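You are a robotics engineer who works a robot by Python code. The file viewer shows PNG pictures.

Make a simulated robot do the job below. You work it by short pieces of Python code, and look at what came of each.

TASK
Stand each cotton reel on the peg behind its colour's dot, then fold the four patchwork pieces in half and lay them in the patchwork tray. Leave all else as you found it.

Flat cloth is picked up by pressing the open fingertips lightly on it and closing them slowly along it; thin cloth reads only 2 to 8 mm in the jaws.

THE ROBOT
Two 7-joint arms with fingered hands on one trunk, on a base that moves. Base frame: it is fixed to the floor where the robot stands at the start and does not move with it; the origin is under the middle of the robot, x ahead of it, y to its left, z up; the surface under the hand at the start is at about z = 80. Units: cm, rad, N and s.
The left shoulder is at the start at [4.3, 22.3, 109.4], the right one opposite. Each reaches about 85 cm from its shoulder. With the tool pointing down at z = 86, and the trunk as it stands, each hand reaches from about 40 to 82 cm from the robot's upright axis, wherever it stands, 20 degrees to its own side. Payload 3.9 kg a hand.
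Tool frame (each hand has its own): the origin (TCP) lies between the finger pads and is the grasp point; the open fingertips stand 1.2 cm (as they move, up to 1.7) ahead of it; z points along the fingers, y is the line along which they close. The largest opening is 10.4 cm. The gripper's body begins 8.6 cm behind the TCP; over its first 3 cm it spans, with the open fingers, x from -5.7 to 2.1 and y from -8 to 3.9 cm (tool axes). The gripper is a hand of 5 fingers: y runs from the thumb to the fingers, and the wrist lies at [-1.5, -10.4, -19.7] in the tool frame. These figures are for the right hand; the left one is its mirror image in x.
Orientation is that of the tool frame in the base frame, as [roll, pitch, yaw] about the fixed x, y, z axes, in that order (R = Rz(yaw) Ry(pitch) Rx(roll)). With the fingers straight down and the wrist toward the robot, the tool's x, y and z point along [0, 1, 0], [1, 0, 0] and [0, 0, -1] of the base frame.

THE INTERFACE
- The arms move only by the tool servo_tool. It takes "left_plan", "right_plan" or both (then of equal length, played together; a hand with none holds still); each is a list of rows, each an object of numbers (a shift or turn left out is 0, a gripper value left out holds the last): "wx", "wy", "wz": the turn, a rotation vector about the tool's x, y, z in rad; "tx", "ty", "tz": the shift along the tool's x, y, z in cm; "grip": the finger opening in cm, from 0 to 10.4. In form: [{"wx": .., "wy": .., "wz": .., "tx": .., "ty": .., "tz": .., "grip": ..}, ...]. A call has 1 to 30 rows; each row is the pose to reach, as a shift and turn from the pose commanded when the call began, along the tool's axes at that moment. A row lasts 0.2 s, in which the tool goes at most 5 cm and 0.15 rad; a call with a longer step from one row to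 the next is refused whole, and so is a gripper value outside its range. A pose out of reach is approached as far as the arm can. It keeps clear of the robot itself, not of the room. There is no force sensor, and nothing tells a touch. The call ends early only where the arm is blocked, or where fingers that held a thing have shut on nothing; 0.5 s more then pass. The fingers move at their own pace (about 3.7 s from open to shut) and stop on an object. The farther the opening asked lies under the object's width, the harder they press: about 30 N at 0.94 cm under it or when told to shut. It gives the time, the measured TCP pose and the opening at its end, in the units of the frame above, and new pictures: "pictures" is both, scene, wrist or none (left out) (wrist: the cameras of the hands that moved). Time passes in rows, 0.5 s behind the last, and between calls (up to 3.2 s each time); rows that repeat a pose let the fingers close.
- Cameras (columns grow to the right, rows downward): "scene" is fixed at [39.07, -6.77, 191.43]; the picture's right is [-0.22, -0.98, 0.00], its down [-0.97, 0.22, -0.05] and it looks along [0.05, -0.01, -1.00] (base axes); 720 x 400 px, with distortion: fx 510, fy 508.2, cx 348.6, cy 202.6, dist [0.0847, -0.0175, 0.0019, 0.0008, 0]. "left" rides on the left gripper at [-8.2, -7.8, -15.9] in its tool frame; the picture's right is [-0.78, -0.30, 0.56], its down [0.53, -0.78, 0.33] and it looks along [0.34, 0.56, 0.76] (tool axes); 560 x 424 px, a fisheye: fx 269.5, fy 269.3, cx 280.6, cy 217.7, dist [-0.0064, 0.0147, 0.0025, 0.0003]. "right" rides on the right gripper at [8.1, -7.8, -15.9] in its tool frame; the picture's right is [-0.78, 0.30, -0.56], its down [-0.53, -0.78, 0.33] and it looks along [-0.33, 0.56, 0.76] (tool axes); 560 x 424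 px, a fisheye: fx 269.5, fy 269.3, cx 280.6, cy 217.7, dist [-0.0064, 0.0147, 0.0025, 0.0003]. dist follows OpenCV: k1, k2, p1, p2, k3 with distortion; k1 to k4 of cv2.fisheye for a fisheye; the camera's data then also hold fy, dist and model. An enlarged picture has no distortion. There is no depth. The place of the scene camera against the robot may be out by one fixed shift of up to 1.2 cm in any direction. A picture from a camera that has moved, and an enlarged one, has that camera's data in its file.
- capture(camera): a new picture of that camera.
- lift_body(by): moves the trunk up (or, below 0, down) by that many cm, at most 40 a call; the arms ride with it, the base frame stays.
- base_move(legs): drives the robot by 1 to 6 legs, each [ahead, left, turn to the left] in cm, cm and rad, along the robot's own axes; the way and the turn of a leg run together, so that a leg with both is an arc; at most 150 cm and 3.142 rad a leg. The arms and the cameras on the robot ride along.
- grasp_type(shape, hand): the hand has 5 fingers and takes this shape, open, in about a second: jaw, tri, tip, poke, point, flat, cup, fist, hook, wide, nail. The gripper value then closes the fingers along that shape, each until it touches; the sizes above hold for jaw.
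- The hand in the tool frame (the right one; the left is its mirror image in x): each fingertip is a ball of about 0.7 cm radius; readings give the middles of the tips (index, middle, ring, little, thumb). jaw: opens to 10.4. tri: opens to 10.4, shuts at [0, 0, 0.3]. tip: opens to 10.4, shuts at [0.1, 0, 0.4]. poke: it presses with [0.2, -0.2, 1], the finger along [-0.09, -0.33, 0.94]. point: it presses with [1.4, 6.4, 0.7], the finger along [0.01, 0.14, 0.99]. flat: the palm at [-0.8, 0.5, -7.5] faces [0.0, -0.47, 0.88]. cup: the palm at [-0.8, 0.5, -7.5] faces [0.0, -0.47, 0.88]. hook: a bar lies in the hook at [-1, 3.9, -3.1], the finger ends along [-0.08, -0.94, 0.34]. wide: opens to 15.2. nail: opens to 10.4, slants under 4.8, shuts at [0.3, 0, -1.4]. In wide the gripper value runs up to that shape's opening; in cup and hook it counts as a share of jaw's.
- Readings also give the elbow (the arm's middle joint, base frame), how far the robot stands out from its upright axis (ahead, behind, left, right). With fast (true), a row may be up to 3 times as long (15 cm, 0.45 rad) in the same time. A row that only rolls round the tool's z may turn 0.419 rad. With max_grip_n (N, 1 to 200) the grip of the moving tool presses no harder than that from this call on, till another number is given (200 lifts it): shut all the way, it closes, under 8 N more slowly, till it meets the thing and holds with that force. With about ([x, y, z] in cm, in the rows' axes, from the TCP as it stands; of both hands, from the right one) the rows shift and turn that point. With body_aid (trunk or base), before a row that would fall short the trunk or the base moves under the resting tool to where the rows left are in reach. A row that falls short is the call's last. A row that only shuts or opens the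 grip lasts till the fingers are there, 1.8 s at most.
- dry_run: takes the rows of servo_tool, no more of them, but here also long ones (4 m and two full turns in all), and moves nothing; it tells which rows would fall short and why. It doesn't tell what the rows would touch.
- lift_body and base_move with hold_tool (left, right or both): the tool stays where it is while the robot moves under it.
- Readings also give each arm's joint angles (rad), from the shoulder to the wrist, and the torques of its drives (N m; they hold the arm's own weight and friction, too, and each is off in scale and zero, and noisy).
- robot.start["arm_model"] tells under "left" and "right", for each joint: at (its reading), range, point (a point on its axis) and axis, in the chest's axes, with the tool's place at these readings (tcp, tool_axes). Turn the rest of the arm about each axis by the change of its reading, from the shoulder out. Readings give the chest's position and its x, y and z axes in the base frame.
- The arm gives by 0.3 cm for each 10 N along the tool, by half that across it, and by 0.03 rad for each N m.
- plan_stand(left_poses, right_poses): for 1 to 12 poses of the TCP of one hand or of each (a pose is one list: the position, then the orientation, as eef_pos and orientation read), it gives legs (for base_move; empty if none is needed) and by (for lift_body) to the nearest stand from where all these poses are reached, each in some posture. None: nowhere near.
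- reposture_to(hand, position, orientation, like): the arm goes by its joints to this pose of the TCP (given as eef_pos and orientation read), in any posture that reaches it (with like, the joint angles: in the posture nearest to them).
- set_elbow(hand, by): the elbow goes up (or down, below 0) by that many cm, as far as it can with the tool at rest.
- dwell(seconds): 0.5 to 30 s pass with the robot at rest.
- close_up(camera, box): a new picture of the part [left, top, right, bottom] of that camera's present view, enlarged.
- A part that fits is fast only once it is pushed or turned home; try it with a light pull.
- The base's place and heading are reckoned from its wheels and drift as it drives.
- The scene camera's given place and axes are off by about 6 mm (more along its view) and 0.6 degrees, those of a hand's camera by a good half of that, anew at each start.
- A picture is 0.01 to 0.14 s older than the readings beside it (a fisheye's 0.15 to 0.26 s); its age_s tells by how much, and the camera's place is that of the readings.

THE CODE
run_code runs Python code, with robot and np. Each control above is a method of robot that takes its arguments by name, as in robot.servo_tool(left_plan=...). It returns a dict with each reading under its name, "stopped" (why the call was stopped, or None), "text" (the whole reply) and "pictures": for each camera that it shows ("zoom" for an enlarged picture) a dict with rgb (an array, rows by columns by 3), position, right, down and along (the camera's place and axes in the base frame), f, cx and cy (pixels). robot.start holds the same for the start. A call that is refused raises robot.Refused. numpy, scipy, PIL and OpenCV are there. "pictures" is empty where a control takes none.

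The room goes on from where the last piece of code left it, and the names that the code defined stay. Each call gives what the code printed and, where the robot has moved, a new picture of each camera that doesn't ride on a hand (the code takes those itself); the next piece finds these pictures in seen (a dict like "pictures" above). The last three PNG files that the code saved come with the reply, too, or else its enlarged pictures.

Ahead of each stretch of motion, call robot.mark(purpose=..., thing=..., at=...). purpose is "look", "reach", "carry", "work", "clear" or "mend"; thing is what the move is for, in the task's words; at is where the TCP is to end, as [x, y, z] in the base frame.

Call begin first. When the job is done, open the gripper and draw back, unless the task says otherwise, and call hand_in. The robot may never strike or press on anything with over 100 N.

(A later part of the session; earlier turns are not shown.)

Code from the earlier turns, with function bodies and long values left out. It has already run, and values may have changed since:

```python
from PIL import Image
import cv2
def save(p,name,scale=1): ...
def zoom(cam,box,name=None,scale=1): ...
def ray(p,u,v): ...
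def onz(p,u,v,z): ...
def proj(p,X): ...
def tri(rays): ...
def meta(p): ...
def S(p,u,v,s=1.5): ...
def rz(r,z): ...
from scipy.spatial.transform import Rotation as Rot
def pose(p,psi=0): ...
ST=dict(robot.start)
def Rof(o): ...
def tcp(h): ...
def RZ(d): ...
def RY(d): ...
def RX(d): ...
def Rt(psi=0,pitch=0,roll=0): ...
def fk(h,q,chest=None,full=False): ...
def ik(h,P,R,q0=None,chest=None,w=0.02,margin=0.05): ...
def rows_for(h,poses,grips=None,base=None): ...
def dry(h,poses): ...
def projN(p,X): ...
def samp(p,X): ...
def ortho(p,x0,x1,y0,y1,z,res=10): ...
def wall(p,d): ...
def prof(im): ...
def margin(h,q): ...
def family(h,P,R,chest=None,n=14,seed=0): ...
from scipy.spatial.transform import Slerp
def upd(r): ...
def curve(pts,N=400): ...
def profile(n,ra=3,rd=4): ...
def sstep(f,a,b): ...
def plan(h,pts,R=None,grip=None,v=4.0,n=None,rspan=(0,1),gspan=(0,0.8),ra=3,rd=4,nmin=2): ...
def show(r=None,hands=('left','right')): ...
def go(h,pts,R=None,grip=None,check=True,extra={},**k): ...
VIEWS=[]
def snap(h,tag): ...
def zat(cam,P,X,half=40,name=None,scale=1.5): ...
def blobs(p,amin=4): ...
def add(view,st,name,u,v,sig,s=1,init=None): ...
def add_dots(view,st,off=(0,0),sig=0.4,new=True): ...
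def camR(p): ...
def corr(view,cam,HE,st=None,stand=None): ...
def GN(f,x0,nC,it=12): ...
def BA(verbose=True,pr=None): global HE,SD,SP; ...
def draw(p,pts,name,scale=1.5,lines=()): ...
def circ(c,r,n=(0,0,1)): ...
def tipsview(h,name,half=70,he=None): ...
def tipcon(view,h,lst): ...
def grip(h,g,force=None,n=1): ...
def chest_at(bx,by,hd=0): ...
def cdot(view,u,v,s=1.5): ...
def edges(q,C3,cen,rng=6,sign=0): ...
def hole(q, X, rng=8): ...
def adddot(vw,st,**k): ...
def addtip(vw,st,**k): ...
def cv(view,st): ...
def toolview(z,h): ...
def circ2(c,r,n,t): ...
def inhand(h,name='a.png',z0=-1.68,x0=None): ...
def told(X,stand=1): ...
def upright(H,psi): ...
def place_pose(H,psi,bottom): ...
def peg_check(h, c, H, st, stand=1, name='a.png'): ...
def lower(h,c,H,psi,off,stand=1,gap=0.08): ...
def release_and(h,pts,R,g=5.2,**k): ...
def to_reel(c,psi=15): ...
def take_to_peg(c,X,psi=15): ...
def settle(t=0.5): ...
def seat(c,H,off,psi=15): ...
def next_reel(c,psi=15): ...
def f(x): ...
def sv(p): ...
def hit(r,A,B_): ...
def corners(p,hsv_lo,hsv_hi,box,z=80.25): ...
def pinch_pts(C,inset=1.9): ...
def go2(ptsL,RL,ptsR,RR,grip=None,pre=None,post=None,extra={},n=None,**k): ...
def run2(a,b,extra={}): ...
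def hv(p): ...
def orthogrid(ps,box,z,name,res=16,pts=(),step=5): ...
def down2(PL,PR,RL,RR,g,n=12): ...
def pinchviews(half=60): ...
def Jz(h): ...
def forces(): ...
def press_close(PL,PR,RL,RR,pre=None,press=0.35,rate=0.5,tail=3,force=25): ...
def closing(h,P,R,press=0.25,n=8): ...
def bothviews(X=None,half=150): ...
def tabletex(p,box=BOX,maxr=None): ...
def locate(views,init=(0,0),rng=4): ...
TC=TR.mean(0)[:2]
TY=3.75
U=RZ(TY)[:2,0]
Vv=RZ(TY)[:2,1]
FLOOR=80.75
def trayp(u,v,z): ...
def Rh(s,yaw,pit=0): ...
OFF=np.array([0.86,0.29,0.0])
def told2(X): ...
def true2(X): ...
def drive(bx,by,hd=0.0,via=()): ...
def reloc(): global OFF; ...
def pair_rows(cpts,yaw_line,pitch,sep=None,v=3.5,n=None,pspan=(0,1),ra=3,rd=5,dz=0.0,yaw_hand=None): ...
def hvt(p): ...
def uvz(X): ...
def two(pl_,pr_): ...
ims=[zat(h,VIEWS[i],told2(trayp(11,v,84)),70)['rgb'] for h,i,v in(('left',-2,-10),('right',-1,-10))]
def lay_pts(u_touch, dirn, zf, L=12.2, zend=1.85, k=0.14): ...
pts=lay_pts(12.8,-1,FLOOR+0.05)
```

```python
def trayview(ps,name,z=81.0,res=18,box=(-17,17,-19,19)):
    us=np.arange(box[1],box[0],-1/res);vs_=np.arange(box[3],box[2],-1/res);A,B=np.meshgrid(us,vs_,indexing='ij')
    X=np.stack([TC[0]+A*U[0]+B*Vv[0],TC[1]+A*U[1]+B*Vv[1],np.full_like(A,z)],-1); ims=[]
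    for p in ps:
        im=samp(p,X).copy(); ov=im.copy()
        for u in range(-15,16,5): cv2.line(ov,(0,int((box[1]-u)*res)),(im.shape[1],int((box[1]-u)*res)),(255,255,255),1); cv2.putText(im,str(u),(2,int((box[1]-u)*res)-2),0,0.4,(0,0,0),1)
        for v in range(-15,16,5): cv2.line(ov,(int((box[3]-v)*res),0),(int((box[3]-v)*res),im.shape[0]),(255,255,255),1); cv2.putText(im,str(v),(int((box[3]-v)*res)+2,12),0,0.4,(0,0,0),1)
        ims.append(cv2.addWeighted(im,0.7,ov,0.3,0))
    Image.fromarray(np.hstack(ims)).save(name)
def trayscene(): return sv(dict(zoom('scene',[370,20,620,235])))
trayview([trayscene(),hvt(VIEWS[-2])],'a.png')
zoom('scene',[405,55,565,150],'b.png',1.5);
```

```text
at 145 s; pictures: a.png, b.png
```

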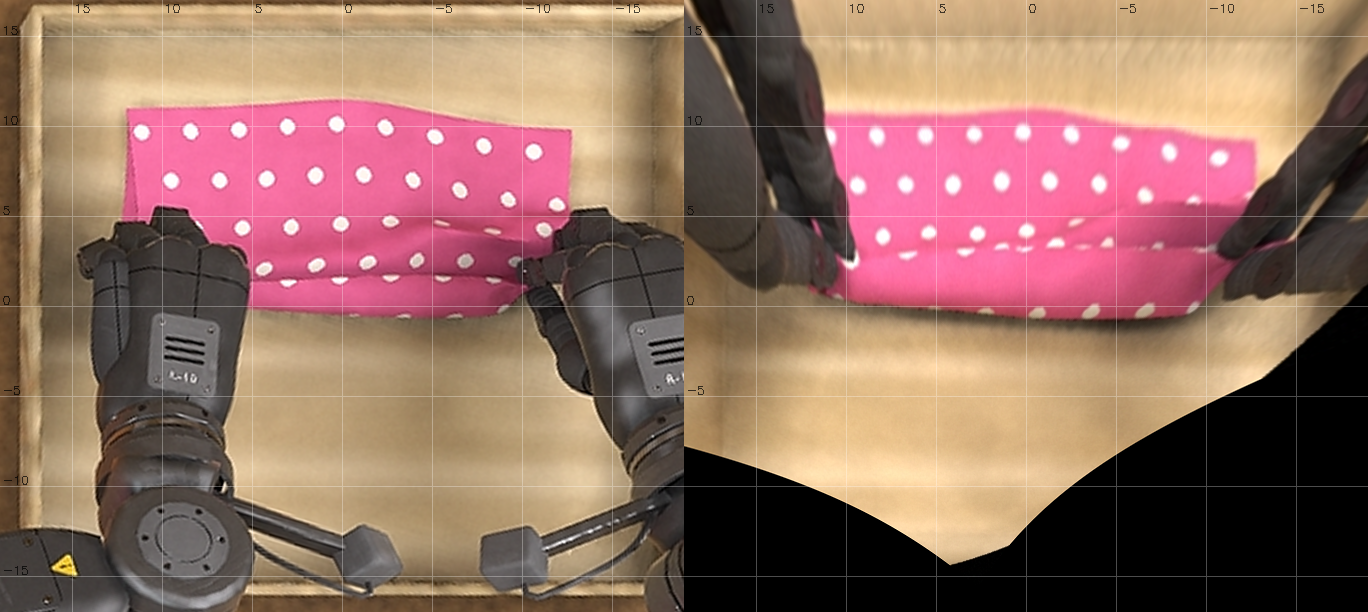

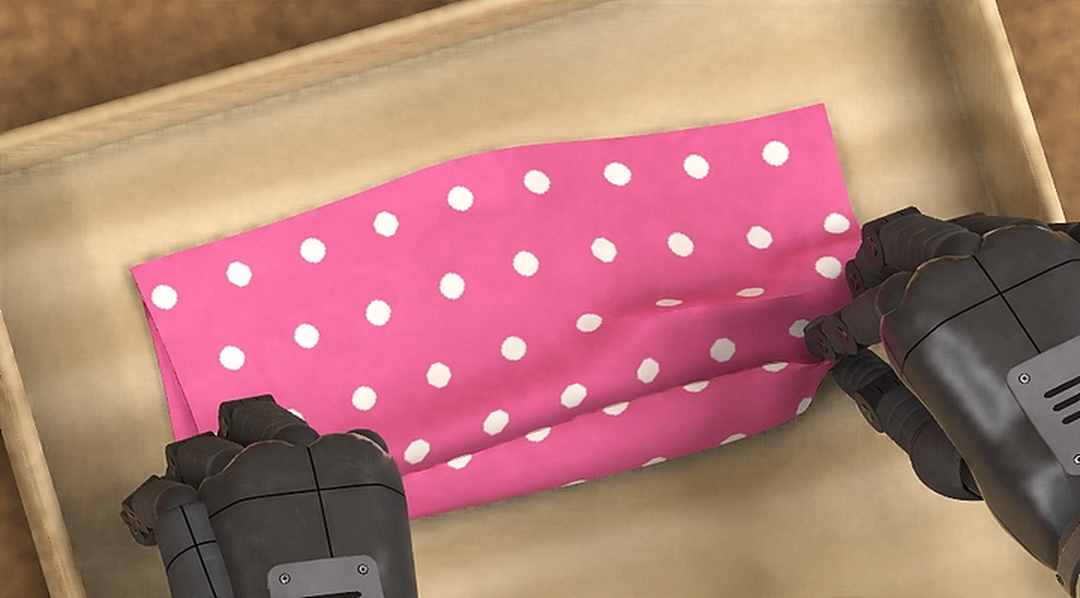

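```python
robot.mark(purpose='clear',thing='pink patchwork piece',at=[float(x) for x in trayp(-3,-10.4,92)])
r=run2([dict(grip=2.6)],[dict(grip=2.6)]); pinchviews(); zoom('scene',[405,55,565,150],'c.png',1.5);
```

```text
stopped: None | clock 147.5
left [54.57, -31.33, 82.61] [2.803, -0.059, 1.475] gap 2.58 q [1.45, 0.466, -1.639, 1.78, 0.33, -1.265, 1.449] elbow [29.5, -0.3, 102.2]
right [55.92, -52.38, 82.7] [2.801, 0.059, 1.798] gap 2.62 q [1.388, 0.831, -1.541, 1.826, 0.412, -0.873, 1.148] elbow [22.0, -80.7, 102.5]
at 148 s; pictures: scene, a.png, b.png, c.png
```

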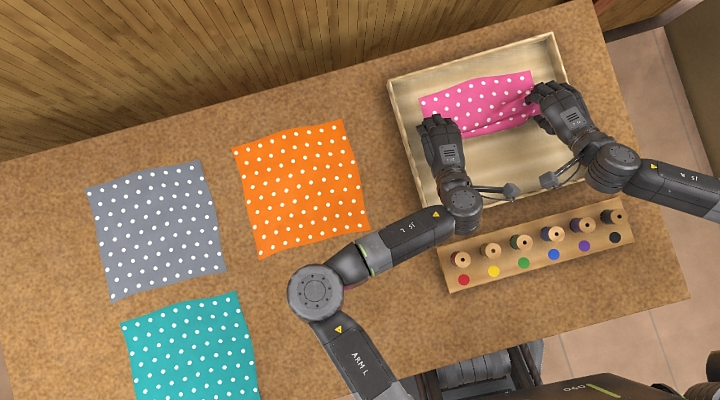

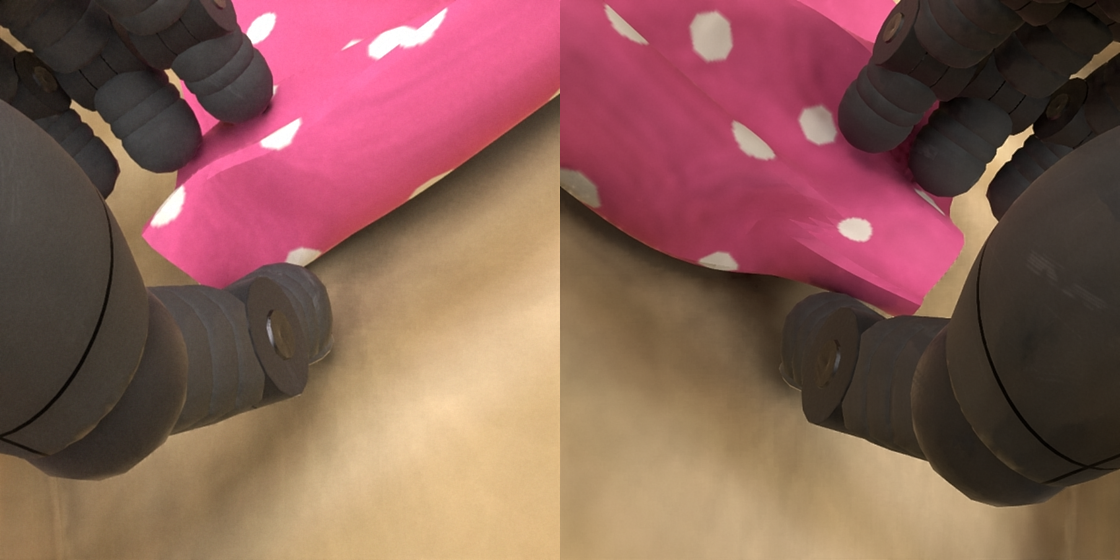

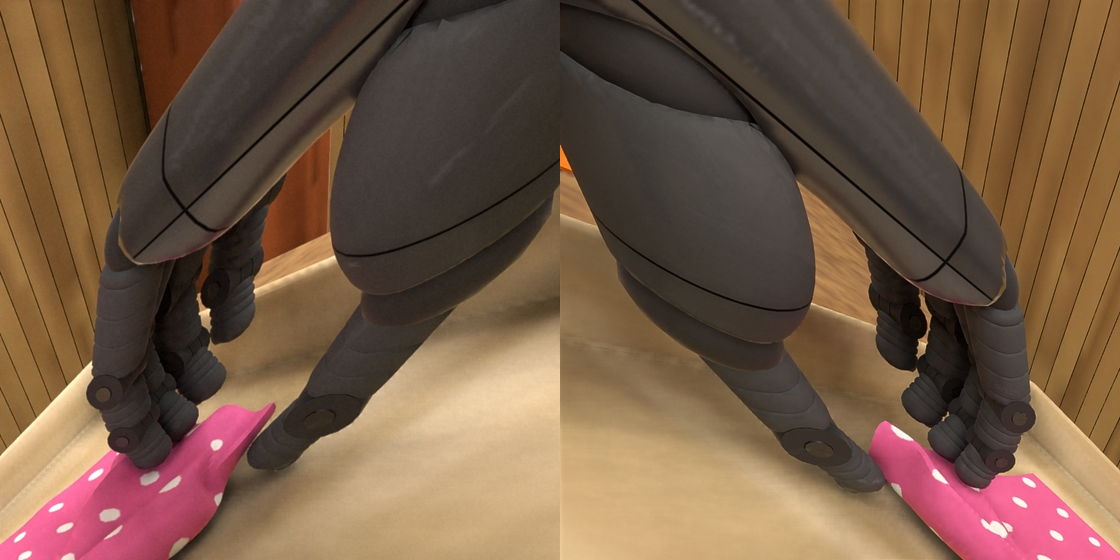

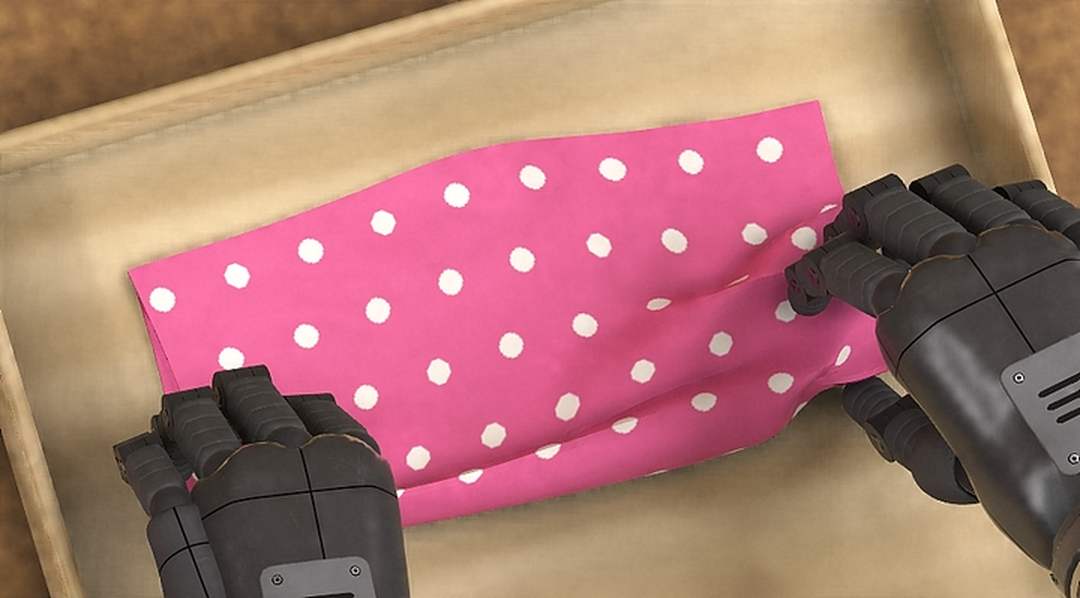

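```python
robot.mark(purpose='work',thing='pink patchwork piece',at=[float(x) for x in trayp(-2,-10.4,82.7)])
r=run2(*pair_rows([trayp(-1.9,0,82.65)],TY,-20,v=0.6,ra=2,rd=2))
pinchviews(); trayview([trayscene()],'c.png',res=24)
```

```text
stopped: None | clock 149.3
left [51.71, -31.73, 82.67] [2.794, -0.059, 1.467] gap 2.58 q [1.445, 0.482, -1.658, 1.885, 0.298, -1.339, 1.496] elbow [29.3, 0.1, 102.0]
right [53.11, -52.68, 82.67] [2.792, 0.062, 1.806] gap 2.62 q [1.356, 0.89, -1.531, 1.939, 0.361, -0.911, 1.18] elbow [20.4, -82.0, 102.2]
at 149 s; pictures: scene, a.png, b.png, c.png
```

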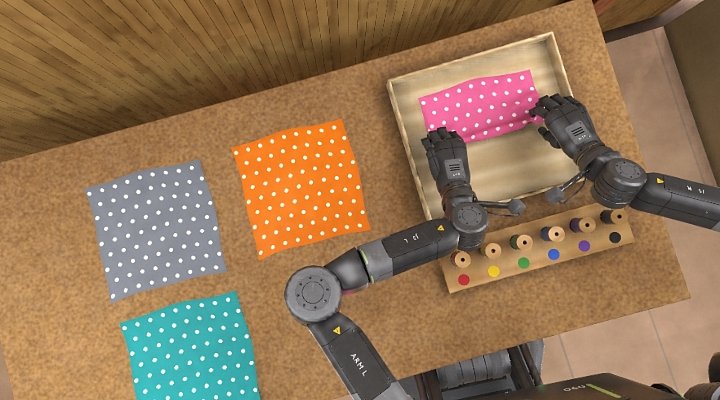

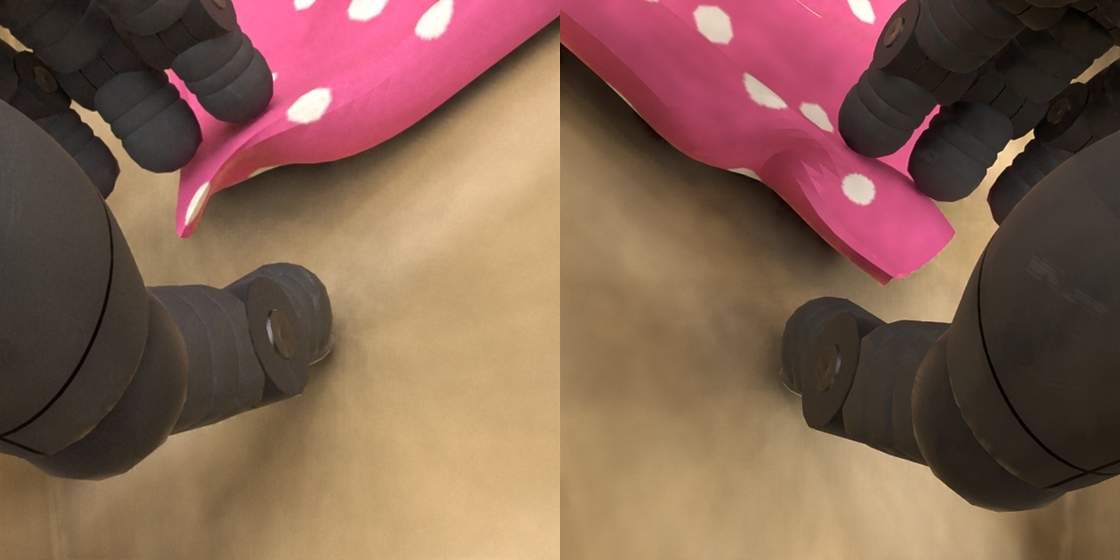

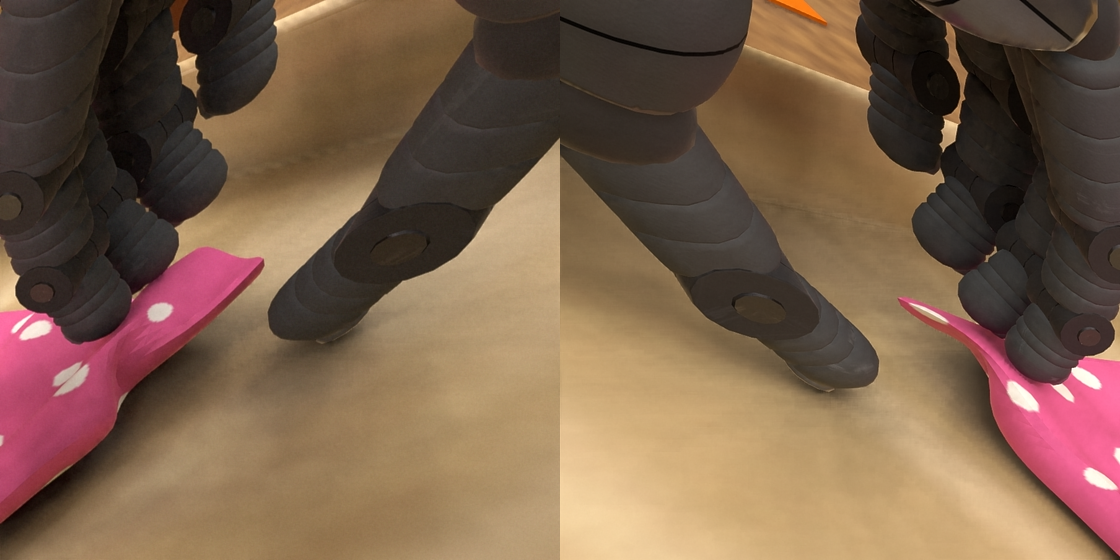

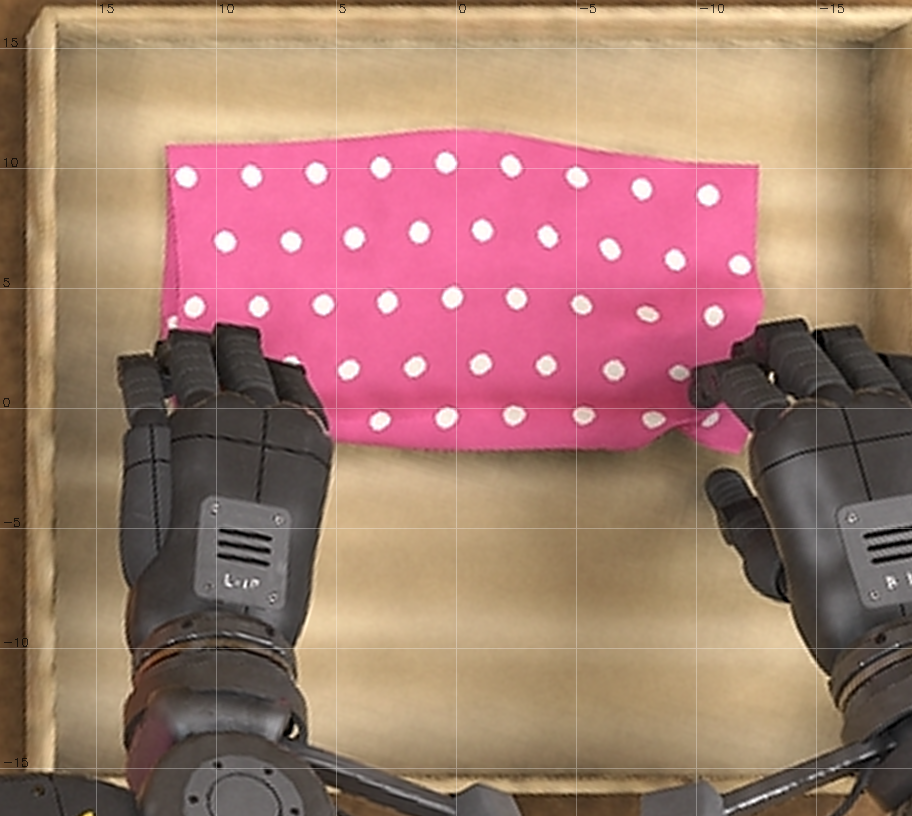

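```python
def with_grip(rows,g1,start=0,rate=0.55):
    for hrows,h in zip(rows,('left','right')):
        g0=ST[h+'_finger_gap']
        for i,r_ in enumerate(hrows):
            if i>=start: r_['grip']=float(g0+np.clip(g1-g0,-rate*(i-start+1),rate*(i-start+1)))
    return rows
robot.mark(purpose='reach',thing='orange patchwork piece',at=[51.3,-10.4,81.3])
c0=true2((tcp('left')[0]+tcp('right')[0])/2)
r=run2(*with_grip(pair_rows([c0+[0,0,10],(51,-20,92),(51,-11.5,89)],2.3,0,sep=21.1,pspan=(0.1,0.8),v=4),5.5,start=3))
TV=trayscene(); 
r=drive(-4.8,-23); vs=reloc()
orthogrid([hvt(v) for v in vs],(34,68,-17,17),80.2,'a.png',pts=[true2(tcp(h)[0]) for h in('left','right')])
trayview([trayscene()],'b.png',res=24)
```

```text
stopped: None | clock 152.8
left [50.33, -1.63, 89.08] [3.138, 0.0, 1.436] gap 5.3 q [1.597, 1.203, -1.471, 1.805, 1.211, -1.025, 0.564] elbow [14.0, 16.7, 108.3]
right [51.33, -22.8, 88.96] [-3.14, 0.003, 1.784] gap 5.49 q [1.623, -0.01, -1.504, 1.34, 0.904, -1.353, 1.176] elbow [32.4, -55.6, 107.5]
legs [[-0.2762907037059762, 11.708658408345341, 0.0]]
stopped: None | clock 154.8
left [50.22, 9.81, 89.11] [3.138, 0.0, 1.433] gap 5.3 q [1.597, 1.201, -1.471, 1.805, 1.211, -1.026, 0.564] elbow [13.9, 28.3, 108.3]
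right [51.12, -11.35, 88.98] [-3.14, 0.003, 1.78] gap 5.49 q [1.625, -0.01, -1.503, 1.342, 0.906, -1.353, 1.175] elbow [32.0, -44.0, 107.5]
[-4.71, -24.07, -0.013] [-4.14, -23.38, 109.73]
stand offset [0.33 0.63 0.14] ncc 0.92 n 11700
at 155 s; pictures: scene, c.png, a.png, b.png
```

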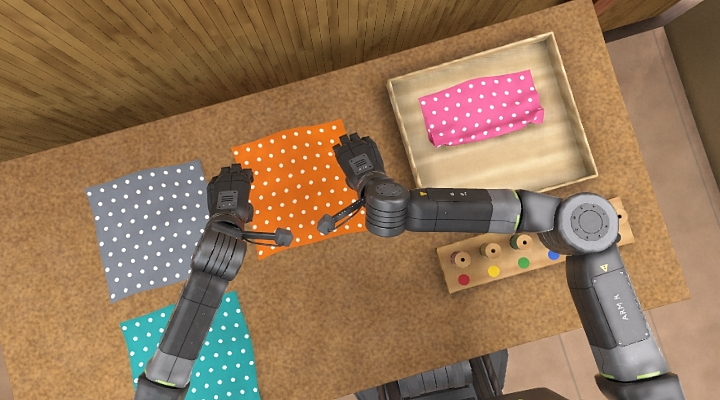

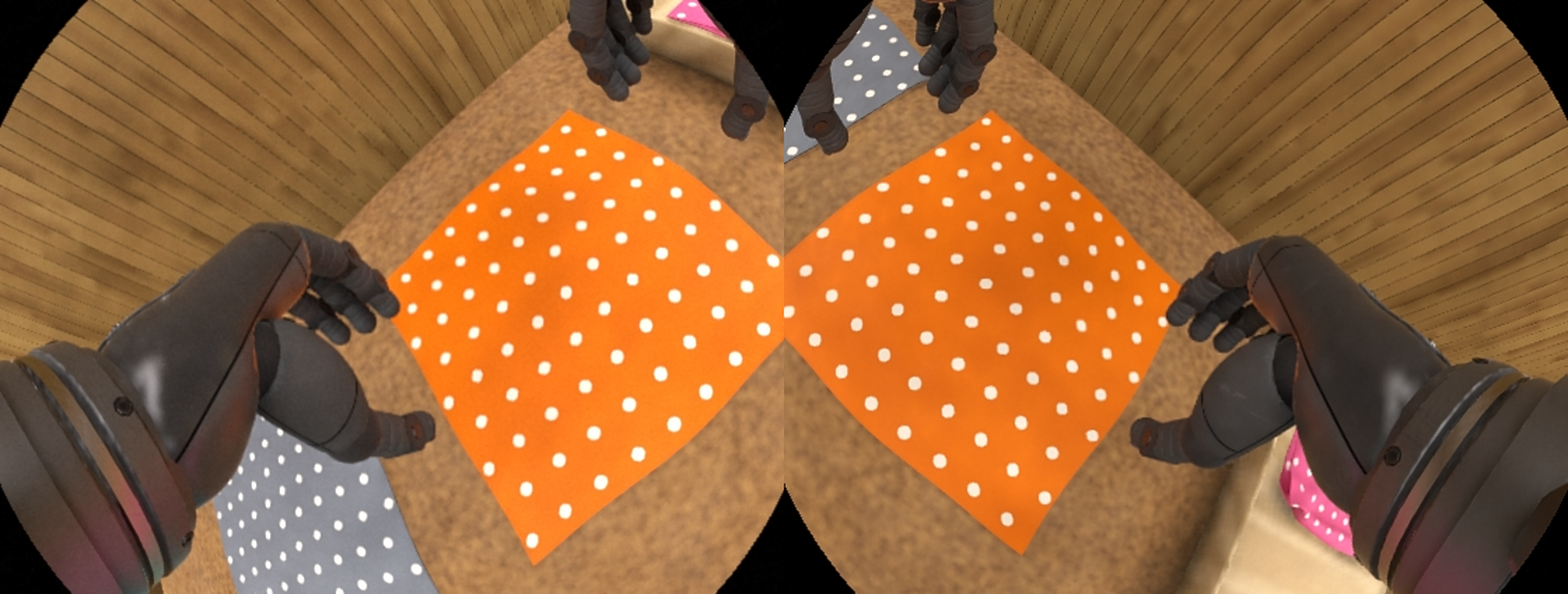

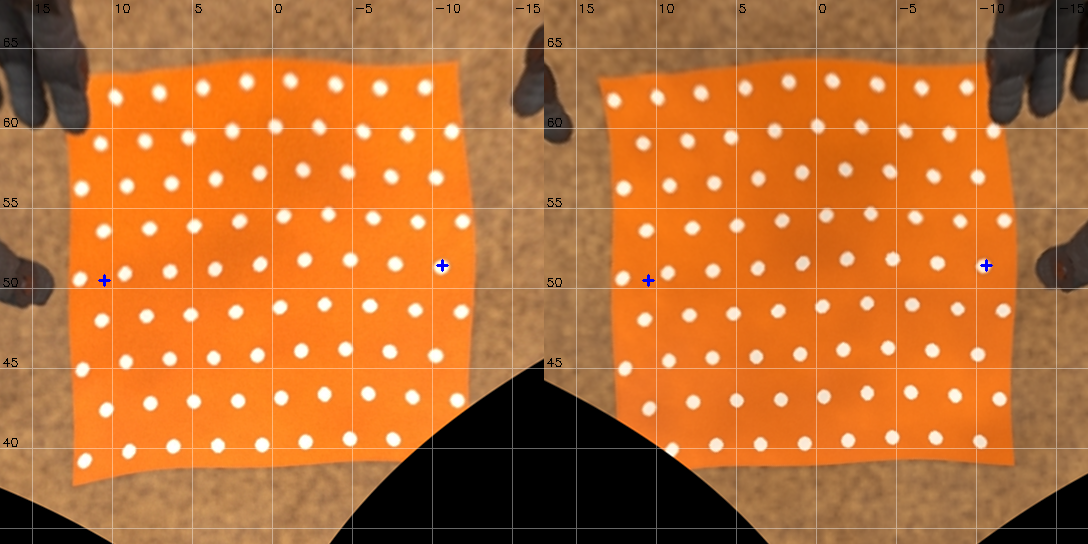

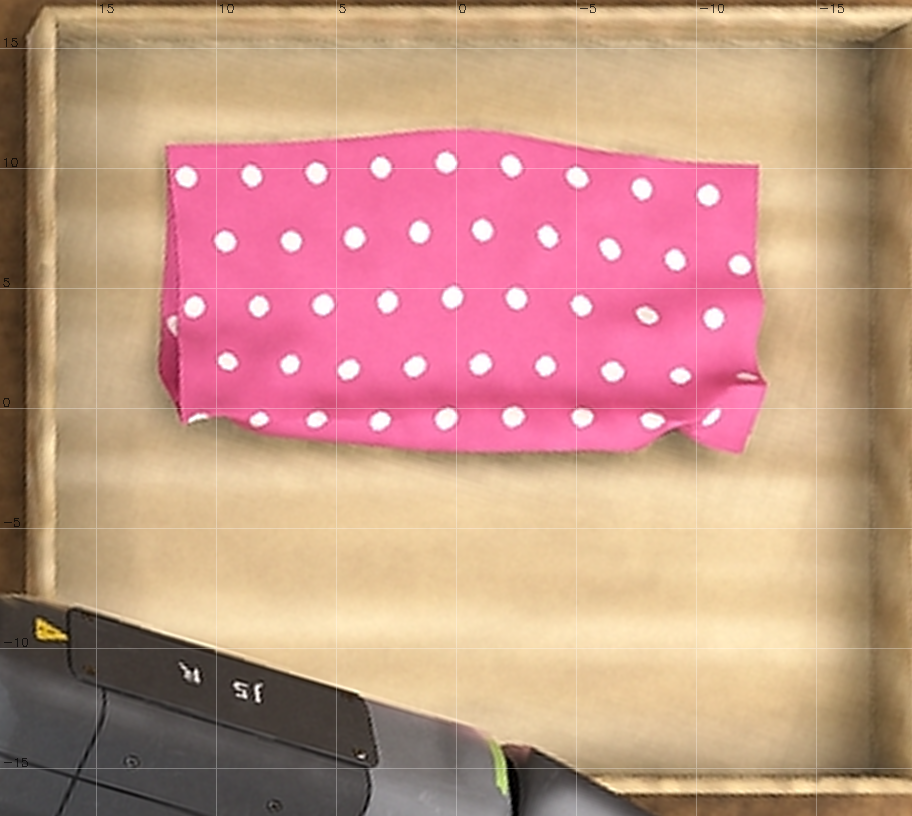

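```python
ZC=dict(left=81.27,right=81.32); BIAS=dict(left=-0.25,right=0.0); SG=dict(left=1,right=-1)
CMD={}
def press_on(PLt,PRt,yaw,press=0.6):
    out=[]
    for h,P in(('left',PLt),('right',PRt)):
        P=told2([P[0],P[1],ZC[h]]); R=Rh(SG[h],yaw-OFF[2],BIAS[h]); CMD[h]=(P-[0,0,press],R)
        rows=plan(h,[P+[0,0,2.5],P+[0,0,0.15]],R,None,n=8,ra=2,rd=4)+rows_for(h,[(P-[0,0,0.2],R),(P-[0,0,0.45],R),(P-[0,0,press],R)])
        out.append(rows)
    return run2(*out)
def gather(g_end,step=0.33,force=25,lift=0.0):
    for attempt in range(4):
        g={h:ST[h+'_finger_gap'] for h in SG}; gs=list(np.arange(max(g.values())-step,max(g_end,1.3)-1e-6,-step))
        if g_end==0: gs+=[0.0]*5
        if not gs: return
        out=[]
        for h in SG:
            if attempt==0: rows=[dict(tz=0.003*(i+1)-lift*min(1,(i+1)/4)) for i in range(len(gs))]; pre=[]
            else:
                P,R=CMD[h]; P=np.r_[tcp(h)[0][:2],P[2]+lift]; pre=rows_for(h,[(P,R)]); rows=rows_for(h,[(P-[0,0,0.003*(i+1)],R) for i in range(len(gs))])
            for r_,x in zip(rows,gs): r_['grip']=float(min(x,max(g[h],0)))
            out.append(pre+rows)
        r=upd(robot.servo_tool(left_plan=out[0],right_plan=out[1],max_grip_n=force)); show(r)
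        if not r['stopped']: return r
T0={h:np.array(ST[h+'_joint torques']) for h in SG}
r=press_on((50.7,10.7),(51.4,-10.5),2.0); forces()
robot.mark(purpose='work',thing='orange patchwork piece',at=[51.4,-10.5,81.3])
r=gather(2.3); forces(); pinchviews()
vs=[snap(h,'g') for h in SG]; orthogrid([hvt(v) for v in vs],(34,68,-17,17),80.2,'c.png',pts=[true2(tcp(h)[0]) for h in('left','right')])
```

```text
stopped: None | clock 157.5
left [50.48, 10.06, 81.24] [3.134, -0.002, 1.433] gap 5.51 q [1.435, 1.175, -1.511, 1.751, 1.077, -0.855, 0.621] elbow [14.4, 27.9, 105.8]
right [51.11, -11.16, 81.24] [3.142, 0.002, 1.78] gap 5.53 q [1.504, -0.026, -1.592, 1.29, 0.798, -1.243, 1.223] elbow [31.5, -43.5, 103.3]
left dT [-3.91  0.26 -4.21  0.48  0.46 -0.83 -0.09] J [ 0.5   0.03  0.42  0.04 -0.03  0.09  0.01] F wrist 9.5 [[-0.68, 3.38, 0.45], [1.18, 3.52, 0.47]] [0.03, -3.54, 0.2]
right dT [-5.28 -0.52 -3.54  0.73  0.73 -0.25 -0.03] J [ 0.51 -0.06  0.33  0.05 -0.09  0.05  0.01] F wrist 7.8 [[0.64, 3.44, 0.46], [-1.04, 3.39, 0.42]] [0.02, -3.57, 0.25]
stopped: None | clock 161.6
left [50.73, 9.92, 81.19] [3.124, 0.0, 1.429] gap 2.68 q [1.431, 1.176, -1.51, 1.756, 1.066, -0.843, 0.625] elbow [14.3, 28.0, 105.8]
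right [51.31, -11.1, 81.14] [3.133, 0.004, 1.782] gap 2.32 q [1.504, -0.024, -1.595, 1.297, 0.785, -1.239, 1.23] elbow [31.5, -43.6, 103.3]
left dT [-5.34  1.96 -4.95 -0.39  0.61 -1.86 -0.09] J [ 0.5   0.03  0.42  0.04 -0.03  0.09  0.01] F wrist 19.4 [[-0.68, 2.03, 0.24], [1.12, 2.29, 0.42]] [0.06, -1.63, 0.2]
right dT [-5.5  -0.38 -3.29  0.59  1.28 -0.71 -0.12] J [ 0.51 -0.06  0.33  0.05 -0.09  0.05  0.01] F wrist 14.7 [[0.6, 1.34, 0.36], [-1.17, 2.46, 0.29]] [0.13, -0.38, -0.04]
at 162 s; pictures: scene, a.png, b.png, c.png
```

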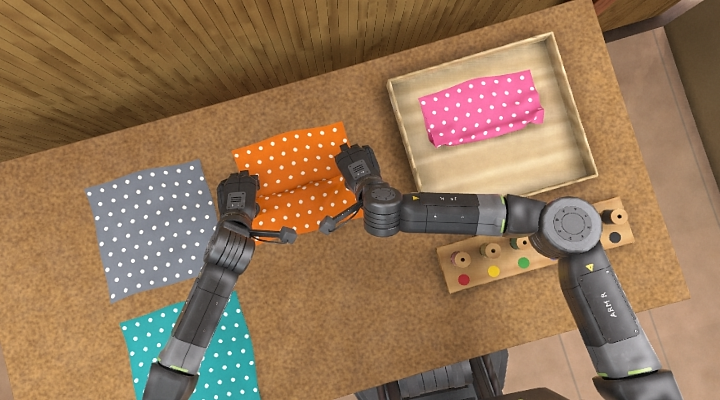

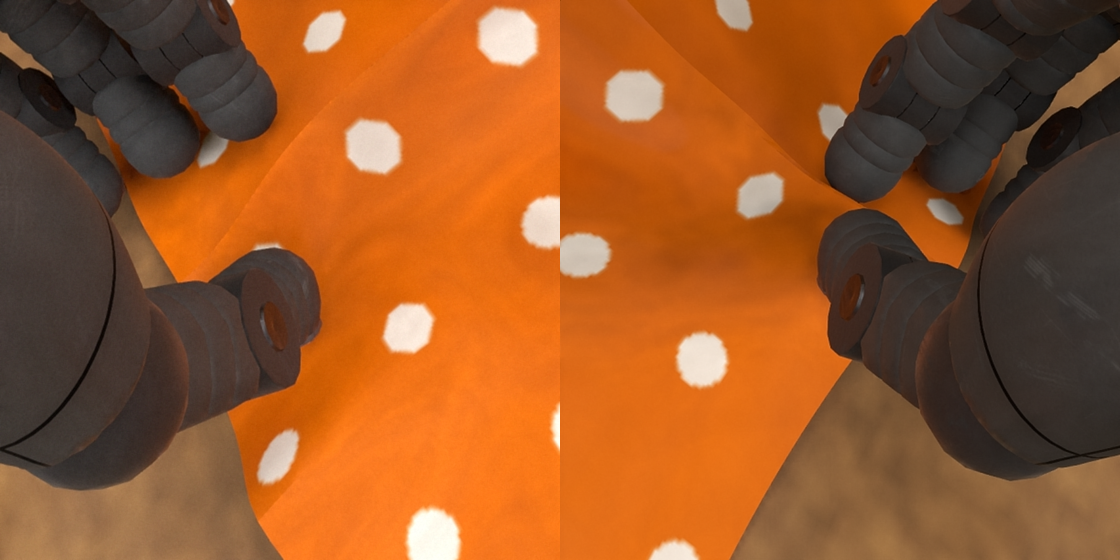

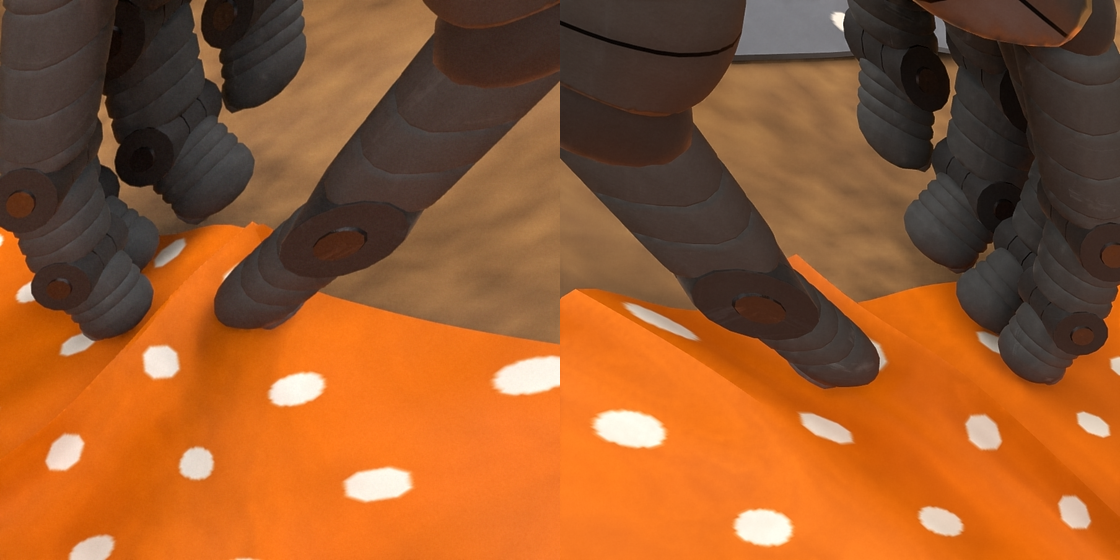

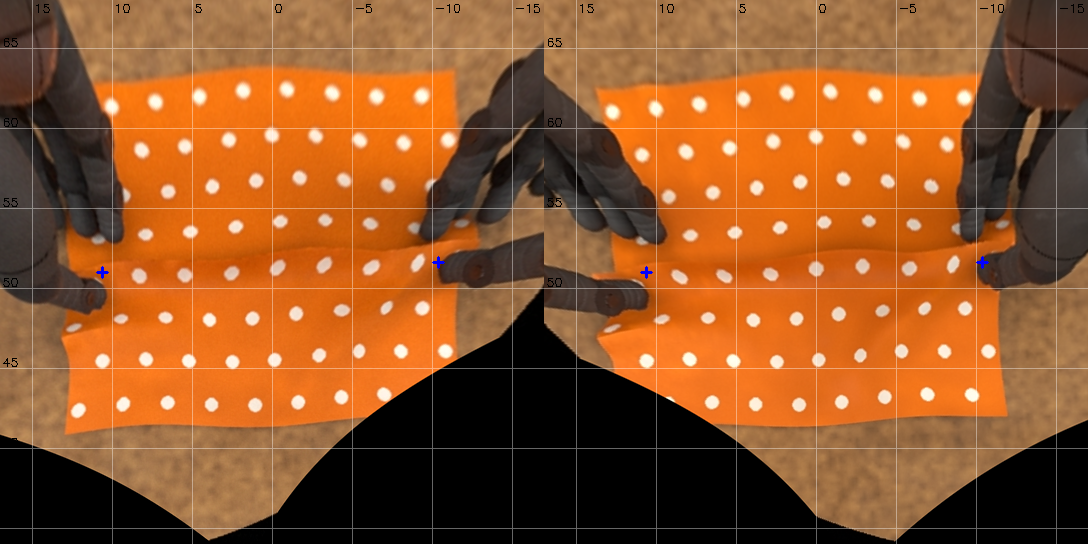

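```python
rows=[dict(tz=-0.15,grip=1.7)]+[dict(tz=-0.25-0.003*i,grip=0.0) for i in range(6)]
r=upd(robot.servo_tool(left_plan=rows,right_plan=rows,max_grip_n=25)); show(r); forces(); pinchviews()
vs=[snap(h,'g') for h in SG]; orthogrid([hvt(v) for v in vs],(34,68,-17,17),80.2,'c.png',pts=[true2(tcp(h)[0]) for h in('left','right')])
```

```text
stopped: None | clock 164.3
left [50.64, 9.87, 81.32] [3.129, 0.0, 1.426] gap 0.61 q [1.435, 1.175, -1.508, 1.754, 1.075, -0.85, 0.618] elbow [14.4, 27.9, 105.8]
right [51.12, -11.09, 81.29] [3.14, 0.002, 1.782] gap 1.03 q [1.506, -0.024, -1.59, 1.297, 0.794, -1.243, 1.225] elbow [31.5, -43.6, 103.4]
left dT [-4.05  2.92 -2.9   0.26  0.12 -1.43 -0.07] J [ 0.5   0.03  0.42  0.04 -0.03  0.09  0.01] F wrist 13.8 [[-0.52, 1.01, 0.26], [1.26, 1.05, 0.31]] [-0.13, 0.45, -0.28]
right dT [-3.23  0.51 -2.36 -0.07  0.35 -0.49 -0.09] J [ 0.51 -0.06  0.34  0.05 -0.09  0.05  0.01] F wrist 5.5 [[0.77, 1.19, 0.28], [-1.13, 1.56, 0.37]] [0.07, 0.02, -0.07]
at 165 s; pictures: scene, a.png, b.png, c.png
```

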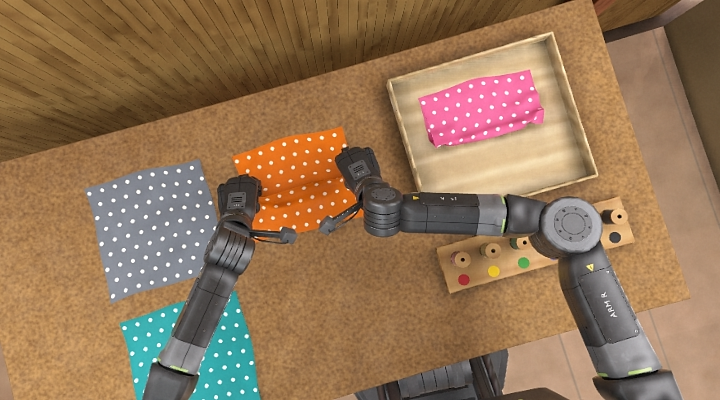

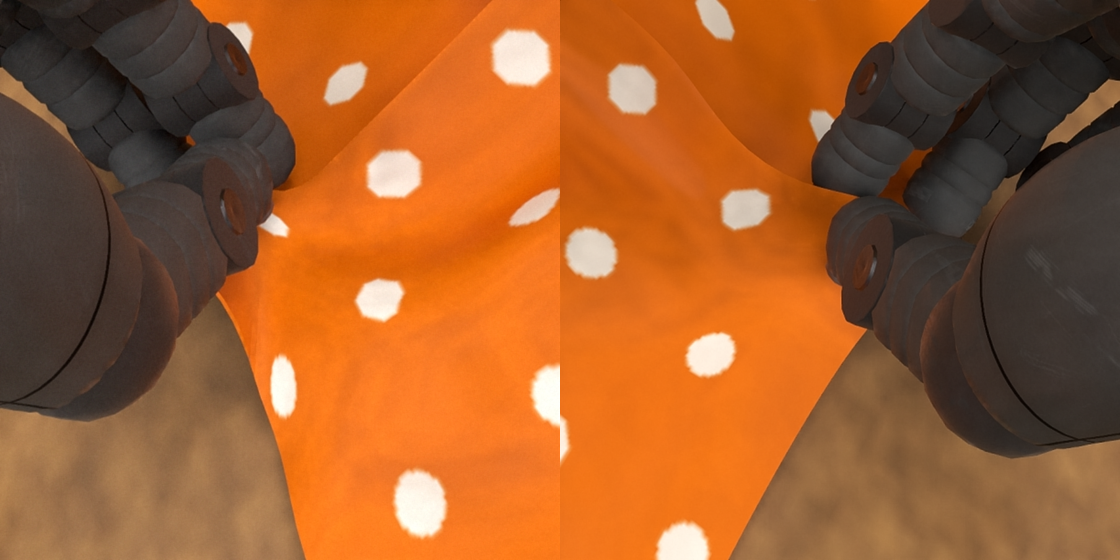

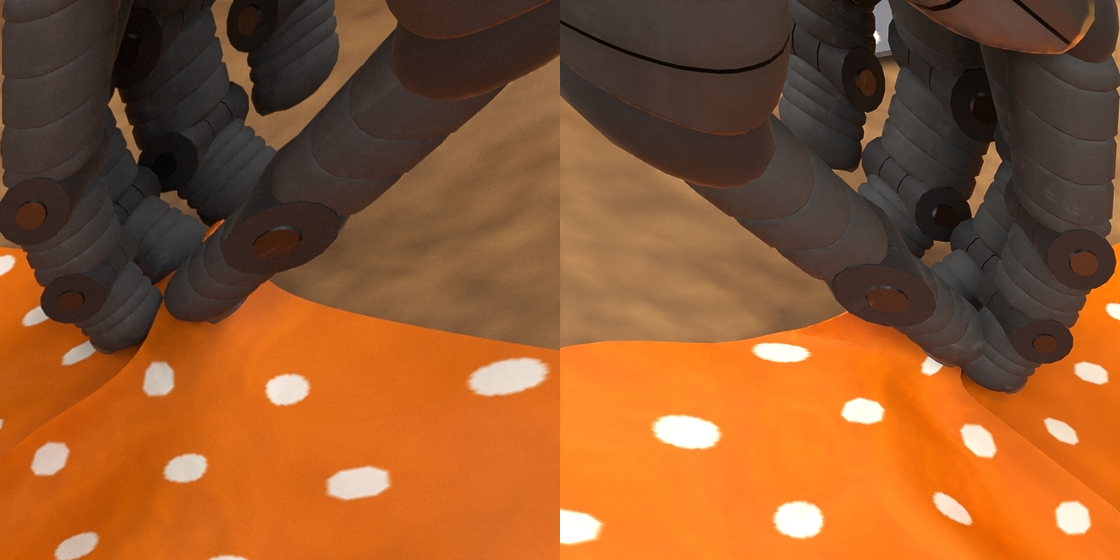

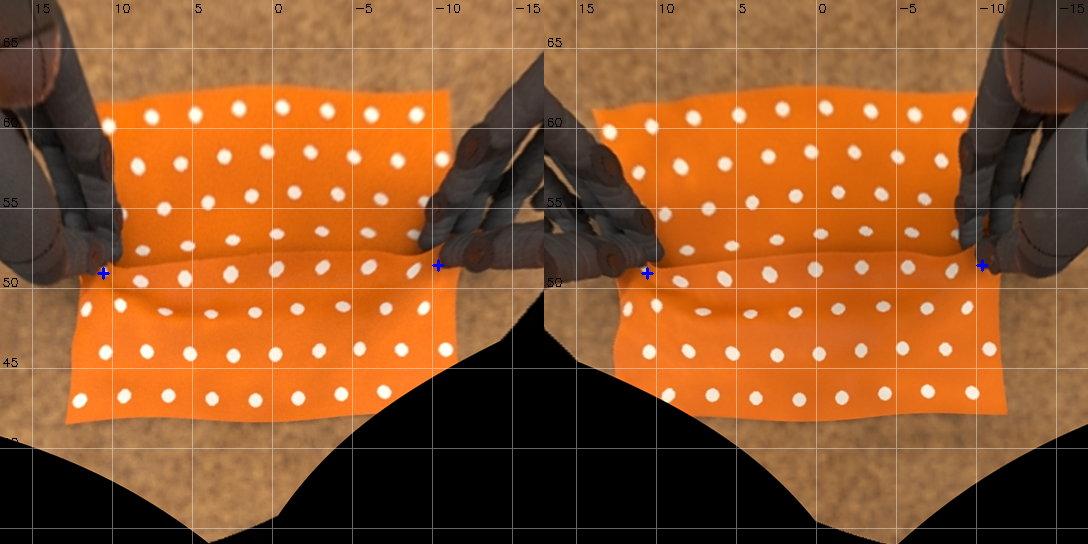

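```python
rows=[dict(tz=-z_,grip=0.0) for z_ in (0.15,0.3,0.45,0.7,1.1,1.7,2.4,3.1,3.6)]
r=upd(robot.servo_tool(left_plan=rows,right_plan=rows)); show(r); print(ST['left_fingertips'],ST['right_fingertips']); pinchviews()
vs=[snap(h,'g') for h in SG]; orthogrid([hvt(v) for v in vs],(34,68,-17,17),80.2,'c.png',pts=[true2(tcp(h)[0]) for h in('left','right')])
```

```text
stopped: stopped in row 9 (left hand): the held thing left the tool; the commanded pose is now the measured one | clock 167.0
left [50.43, 10.12, 84.5] [3.136, -0.002, 1.43] gap 0.0 q [1.511, 1.194, -1.508, 1.78, 1.138, -0.92, 0.59] elbow [14.0, 28.2, 107.1]
right [51.1, -11.16, 84.6] [-3.14, 0.004, 1.78] gap 0.63 q [1.55, -0.016, -1.545, 1.325, 0.836, -1.3, 1.203] elbow [31.8, -43.8, 105.0]
[[-0.91, -0.32, 0.07], [1.12, -0.1, 0.1], [2.79, -0.07, 0.0], [4.27, 0.21, -1.23], [-0.04, 1.49, -0.73]] [[0.65, 1.23, 0.44], [-1.11, 1.2, 0.3], [-2.67, 0.84, -0.1], [-4.3, 1.02, -1.22], [-0.08, 0.08, -0.06]]
at 167 s; pictures: scene, a.png, b.png, c.png
```

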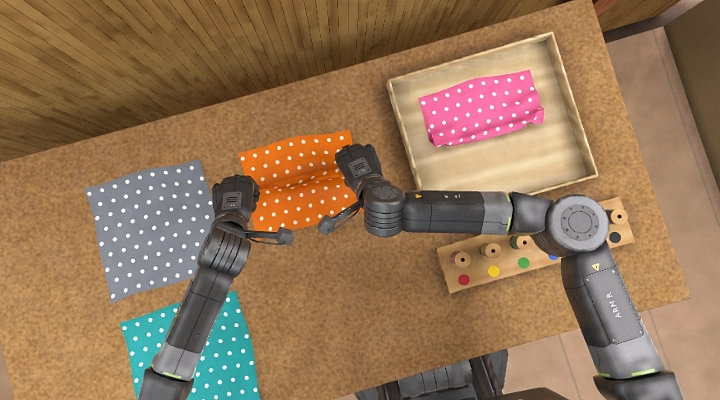

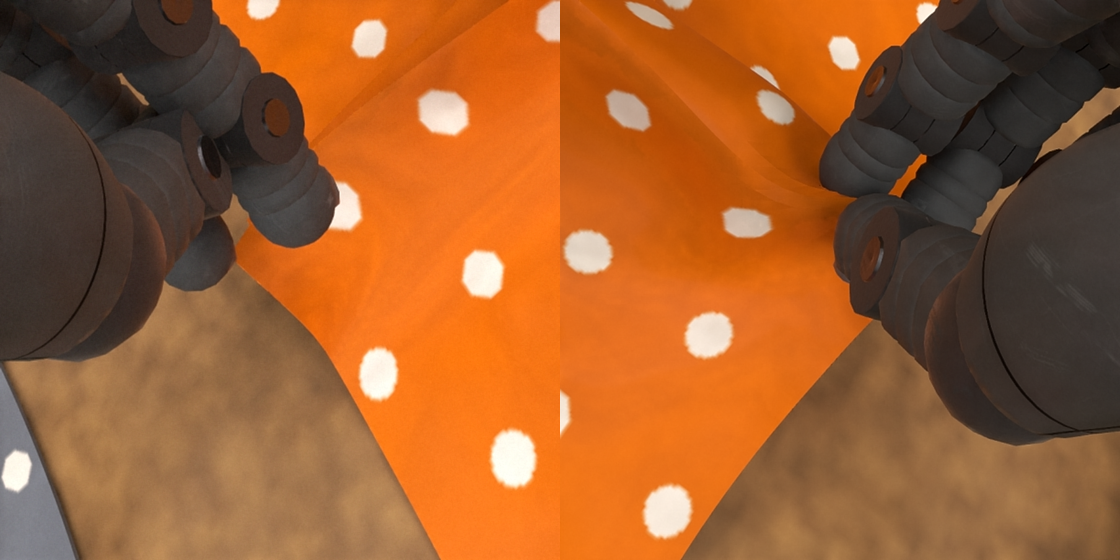

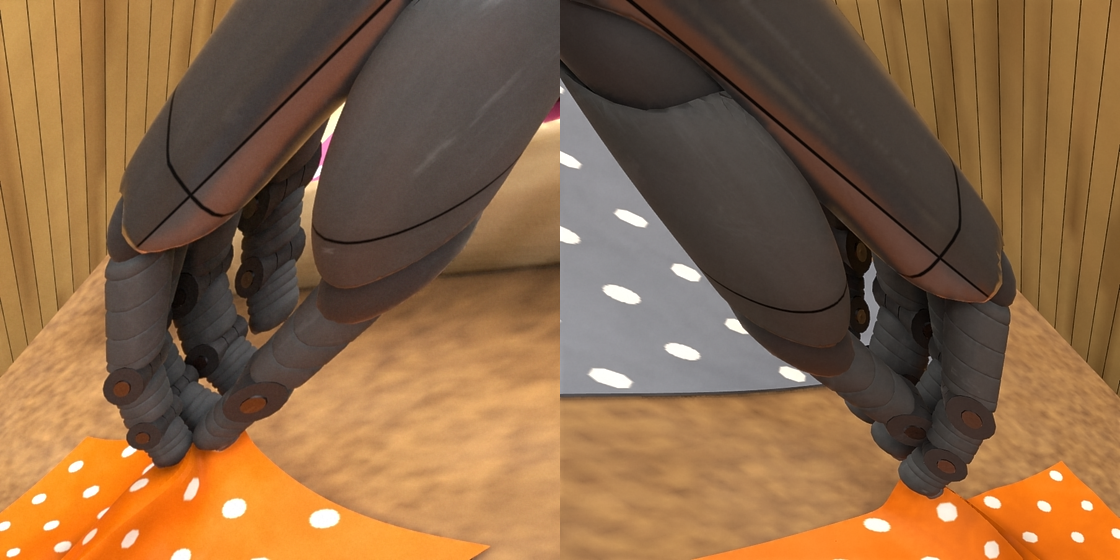

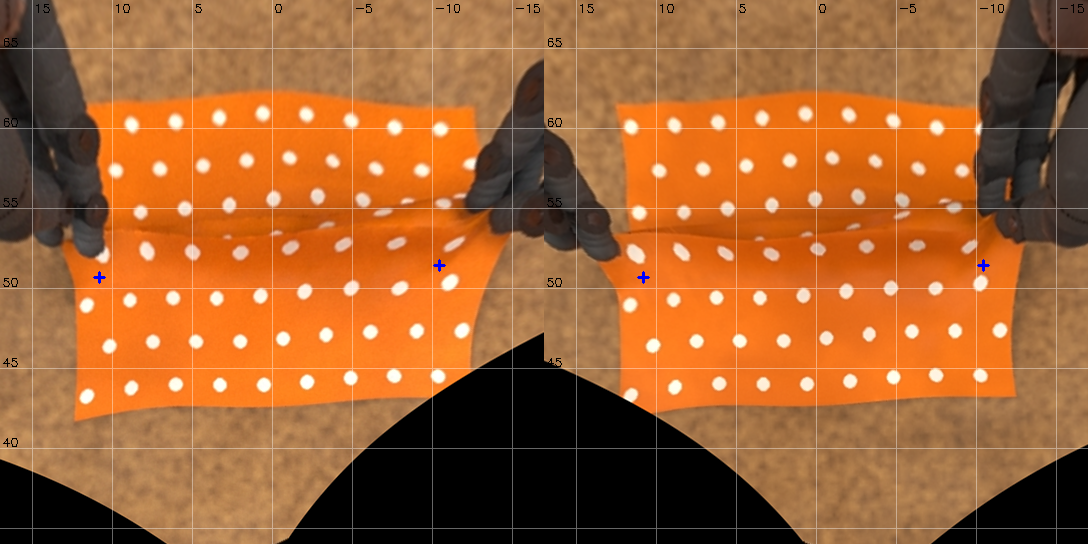

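```python
robot.mark(purpose='mend',thing='orange patchwork piece',at=[51.5,10.0,81.5])
r=upd(robot.servo_tool(left_plan=[dict(grip=4.5)])); show(r)
X=told2([52,11,81.5]); vs=[snap(h,'g') for h in SG]
ZA=zat('left',vs[0],X,60,'a.png'); ZB=zat('right',vs[1],X,40,'b.png')
orthogrid([hvt(v) for v in vs],(34,68,-17,17),82,'c.png',pts=[true2(tcp(h)[0]) for h in('left','right')])
```

```text
stopped: None | clock 168.6
left [50.4, 10.12, 84.52] [3.138, -0.002, 1.43] gap 4.6 q [1.511, 1.194, -1.508, 1.78, 1.14, -0.92, 0.59] elbow [14.0, 28.2, 107.1]
right [51.09, -11.16, 84.57] [-3.14, 0.004, 1.78] gap 0.47 q [1.55, -0.017, -1.546, 1.325, 0.836, -1.3, 1.203] elbow [31.8, -43.8, 105.0]
at 169 s; pictures: scene, a.png, b.png, c.png
```

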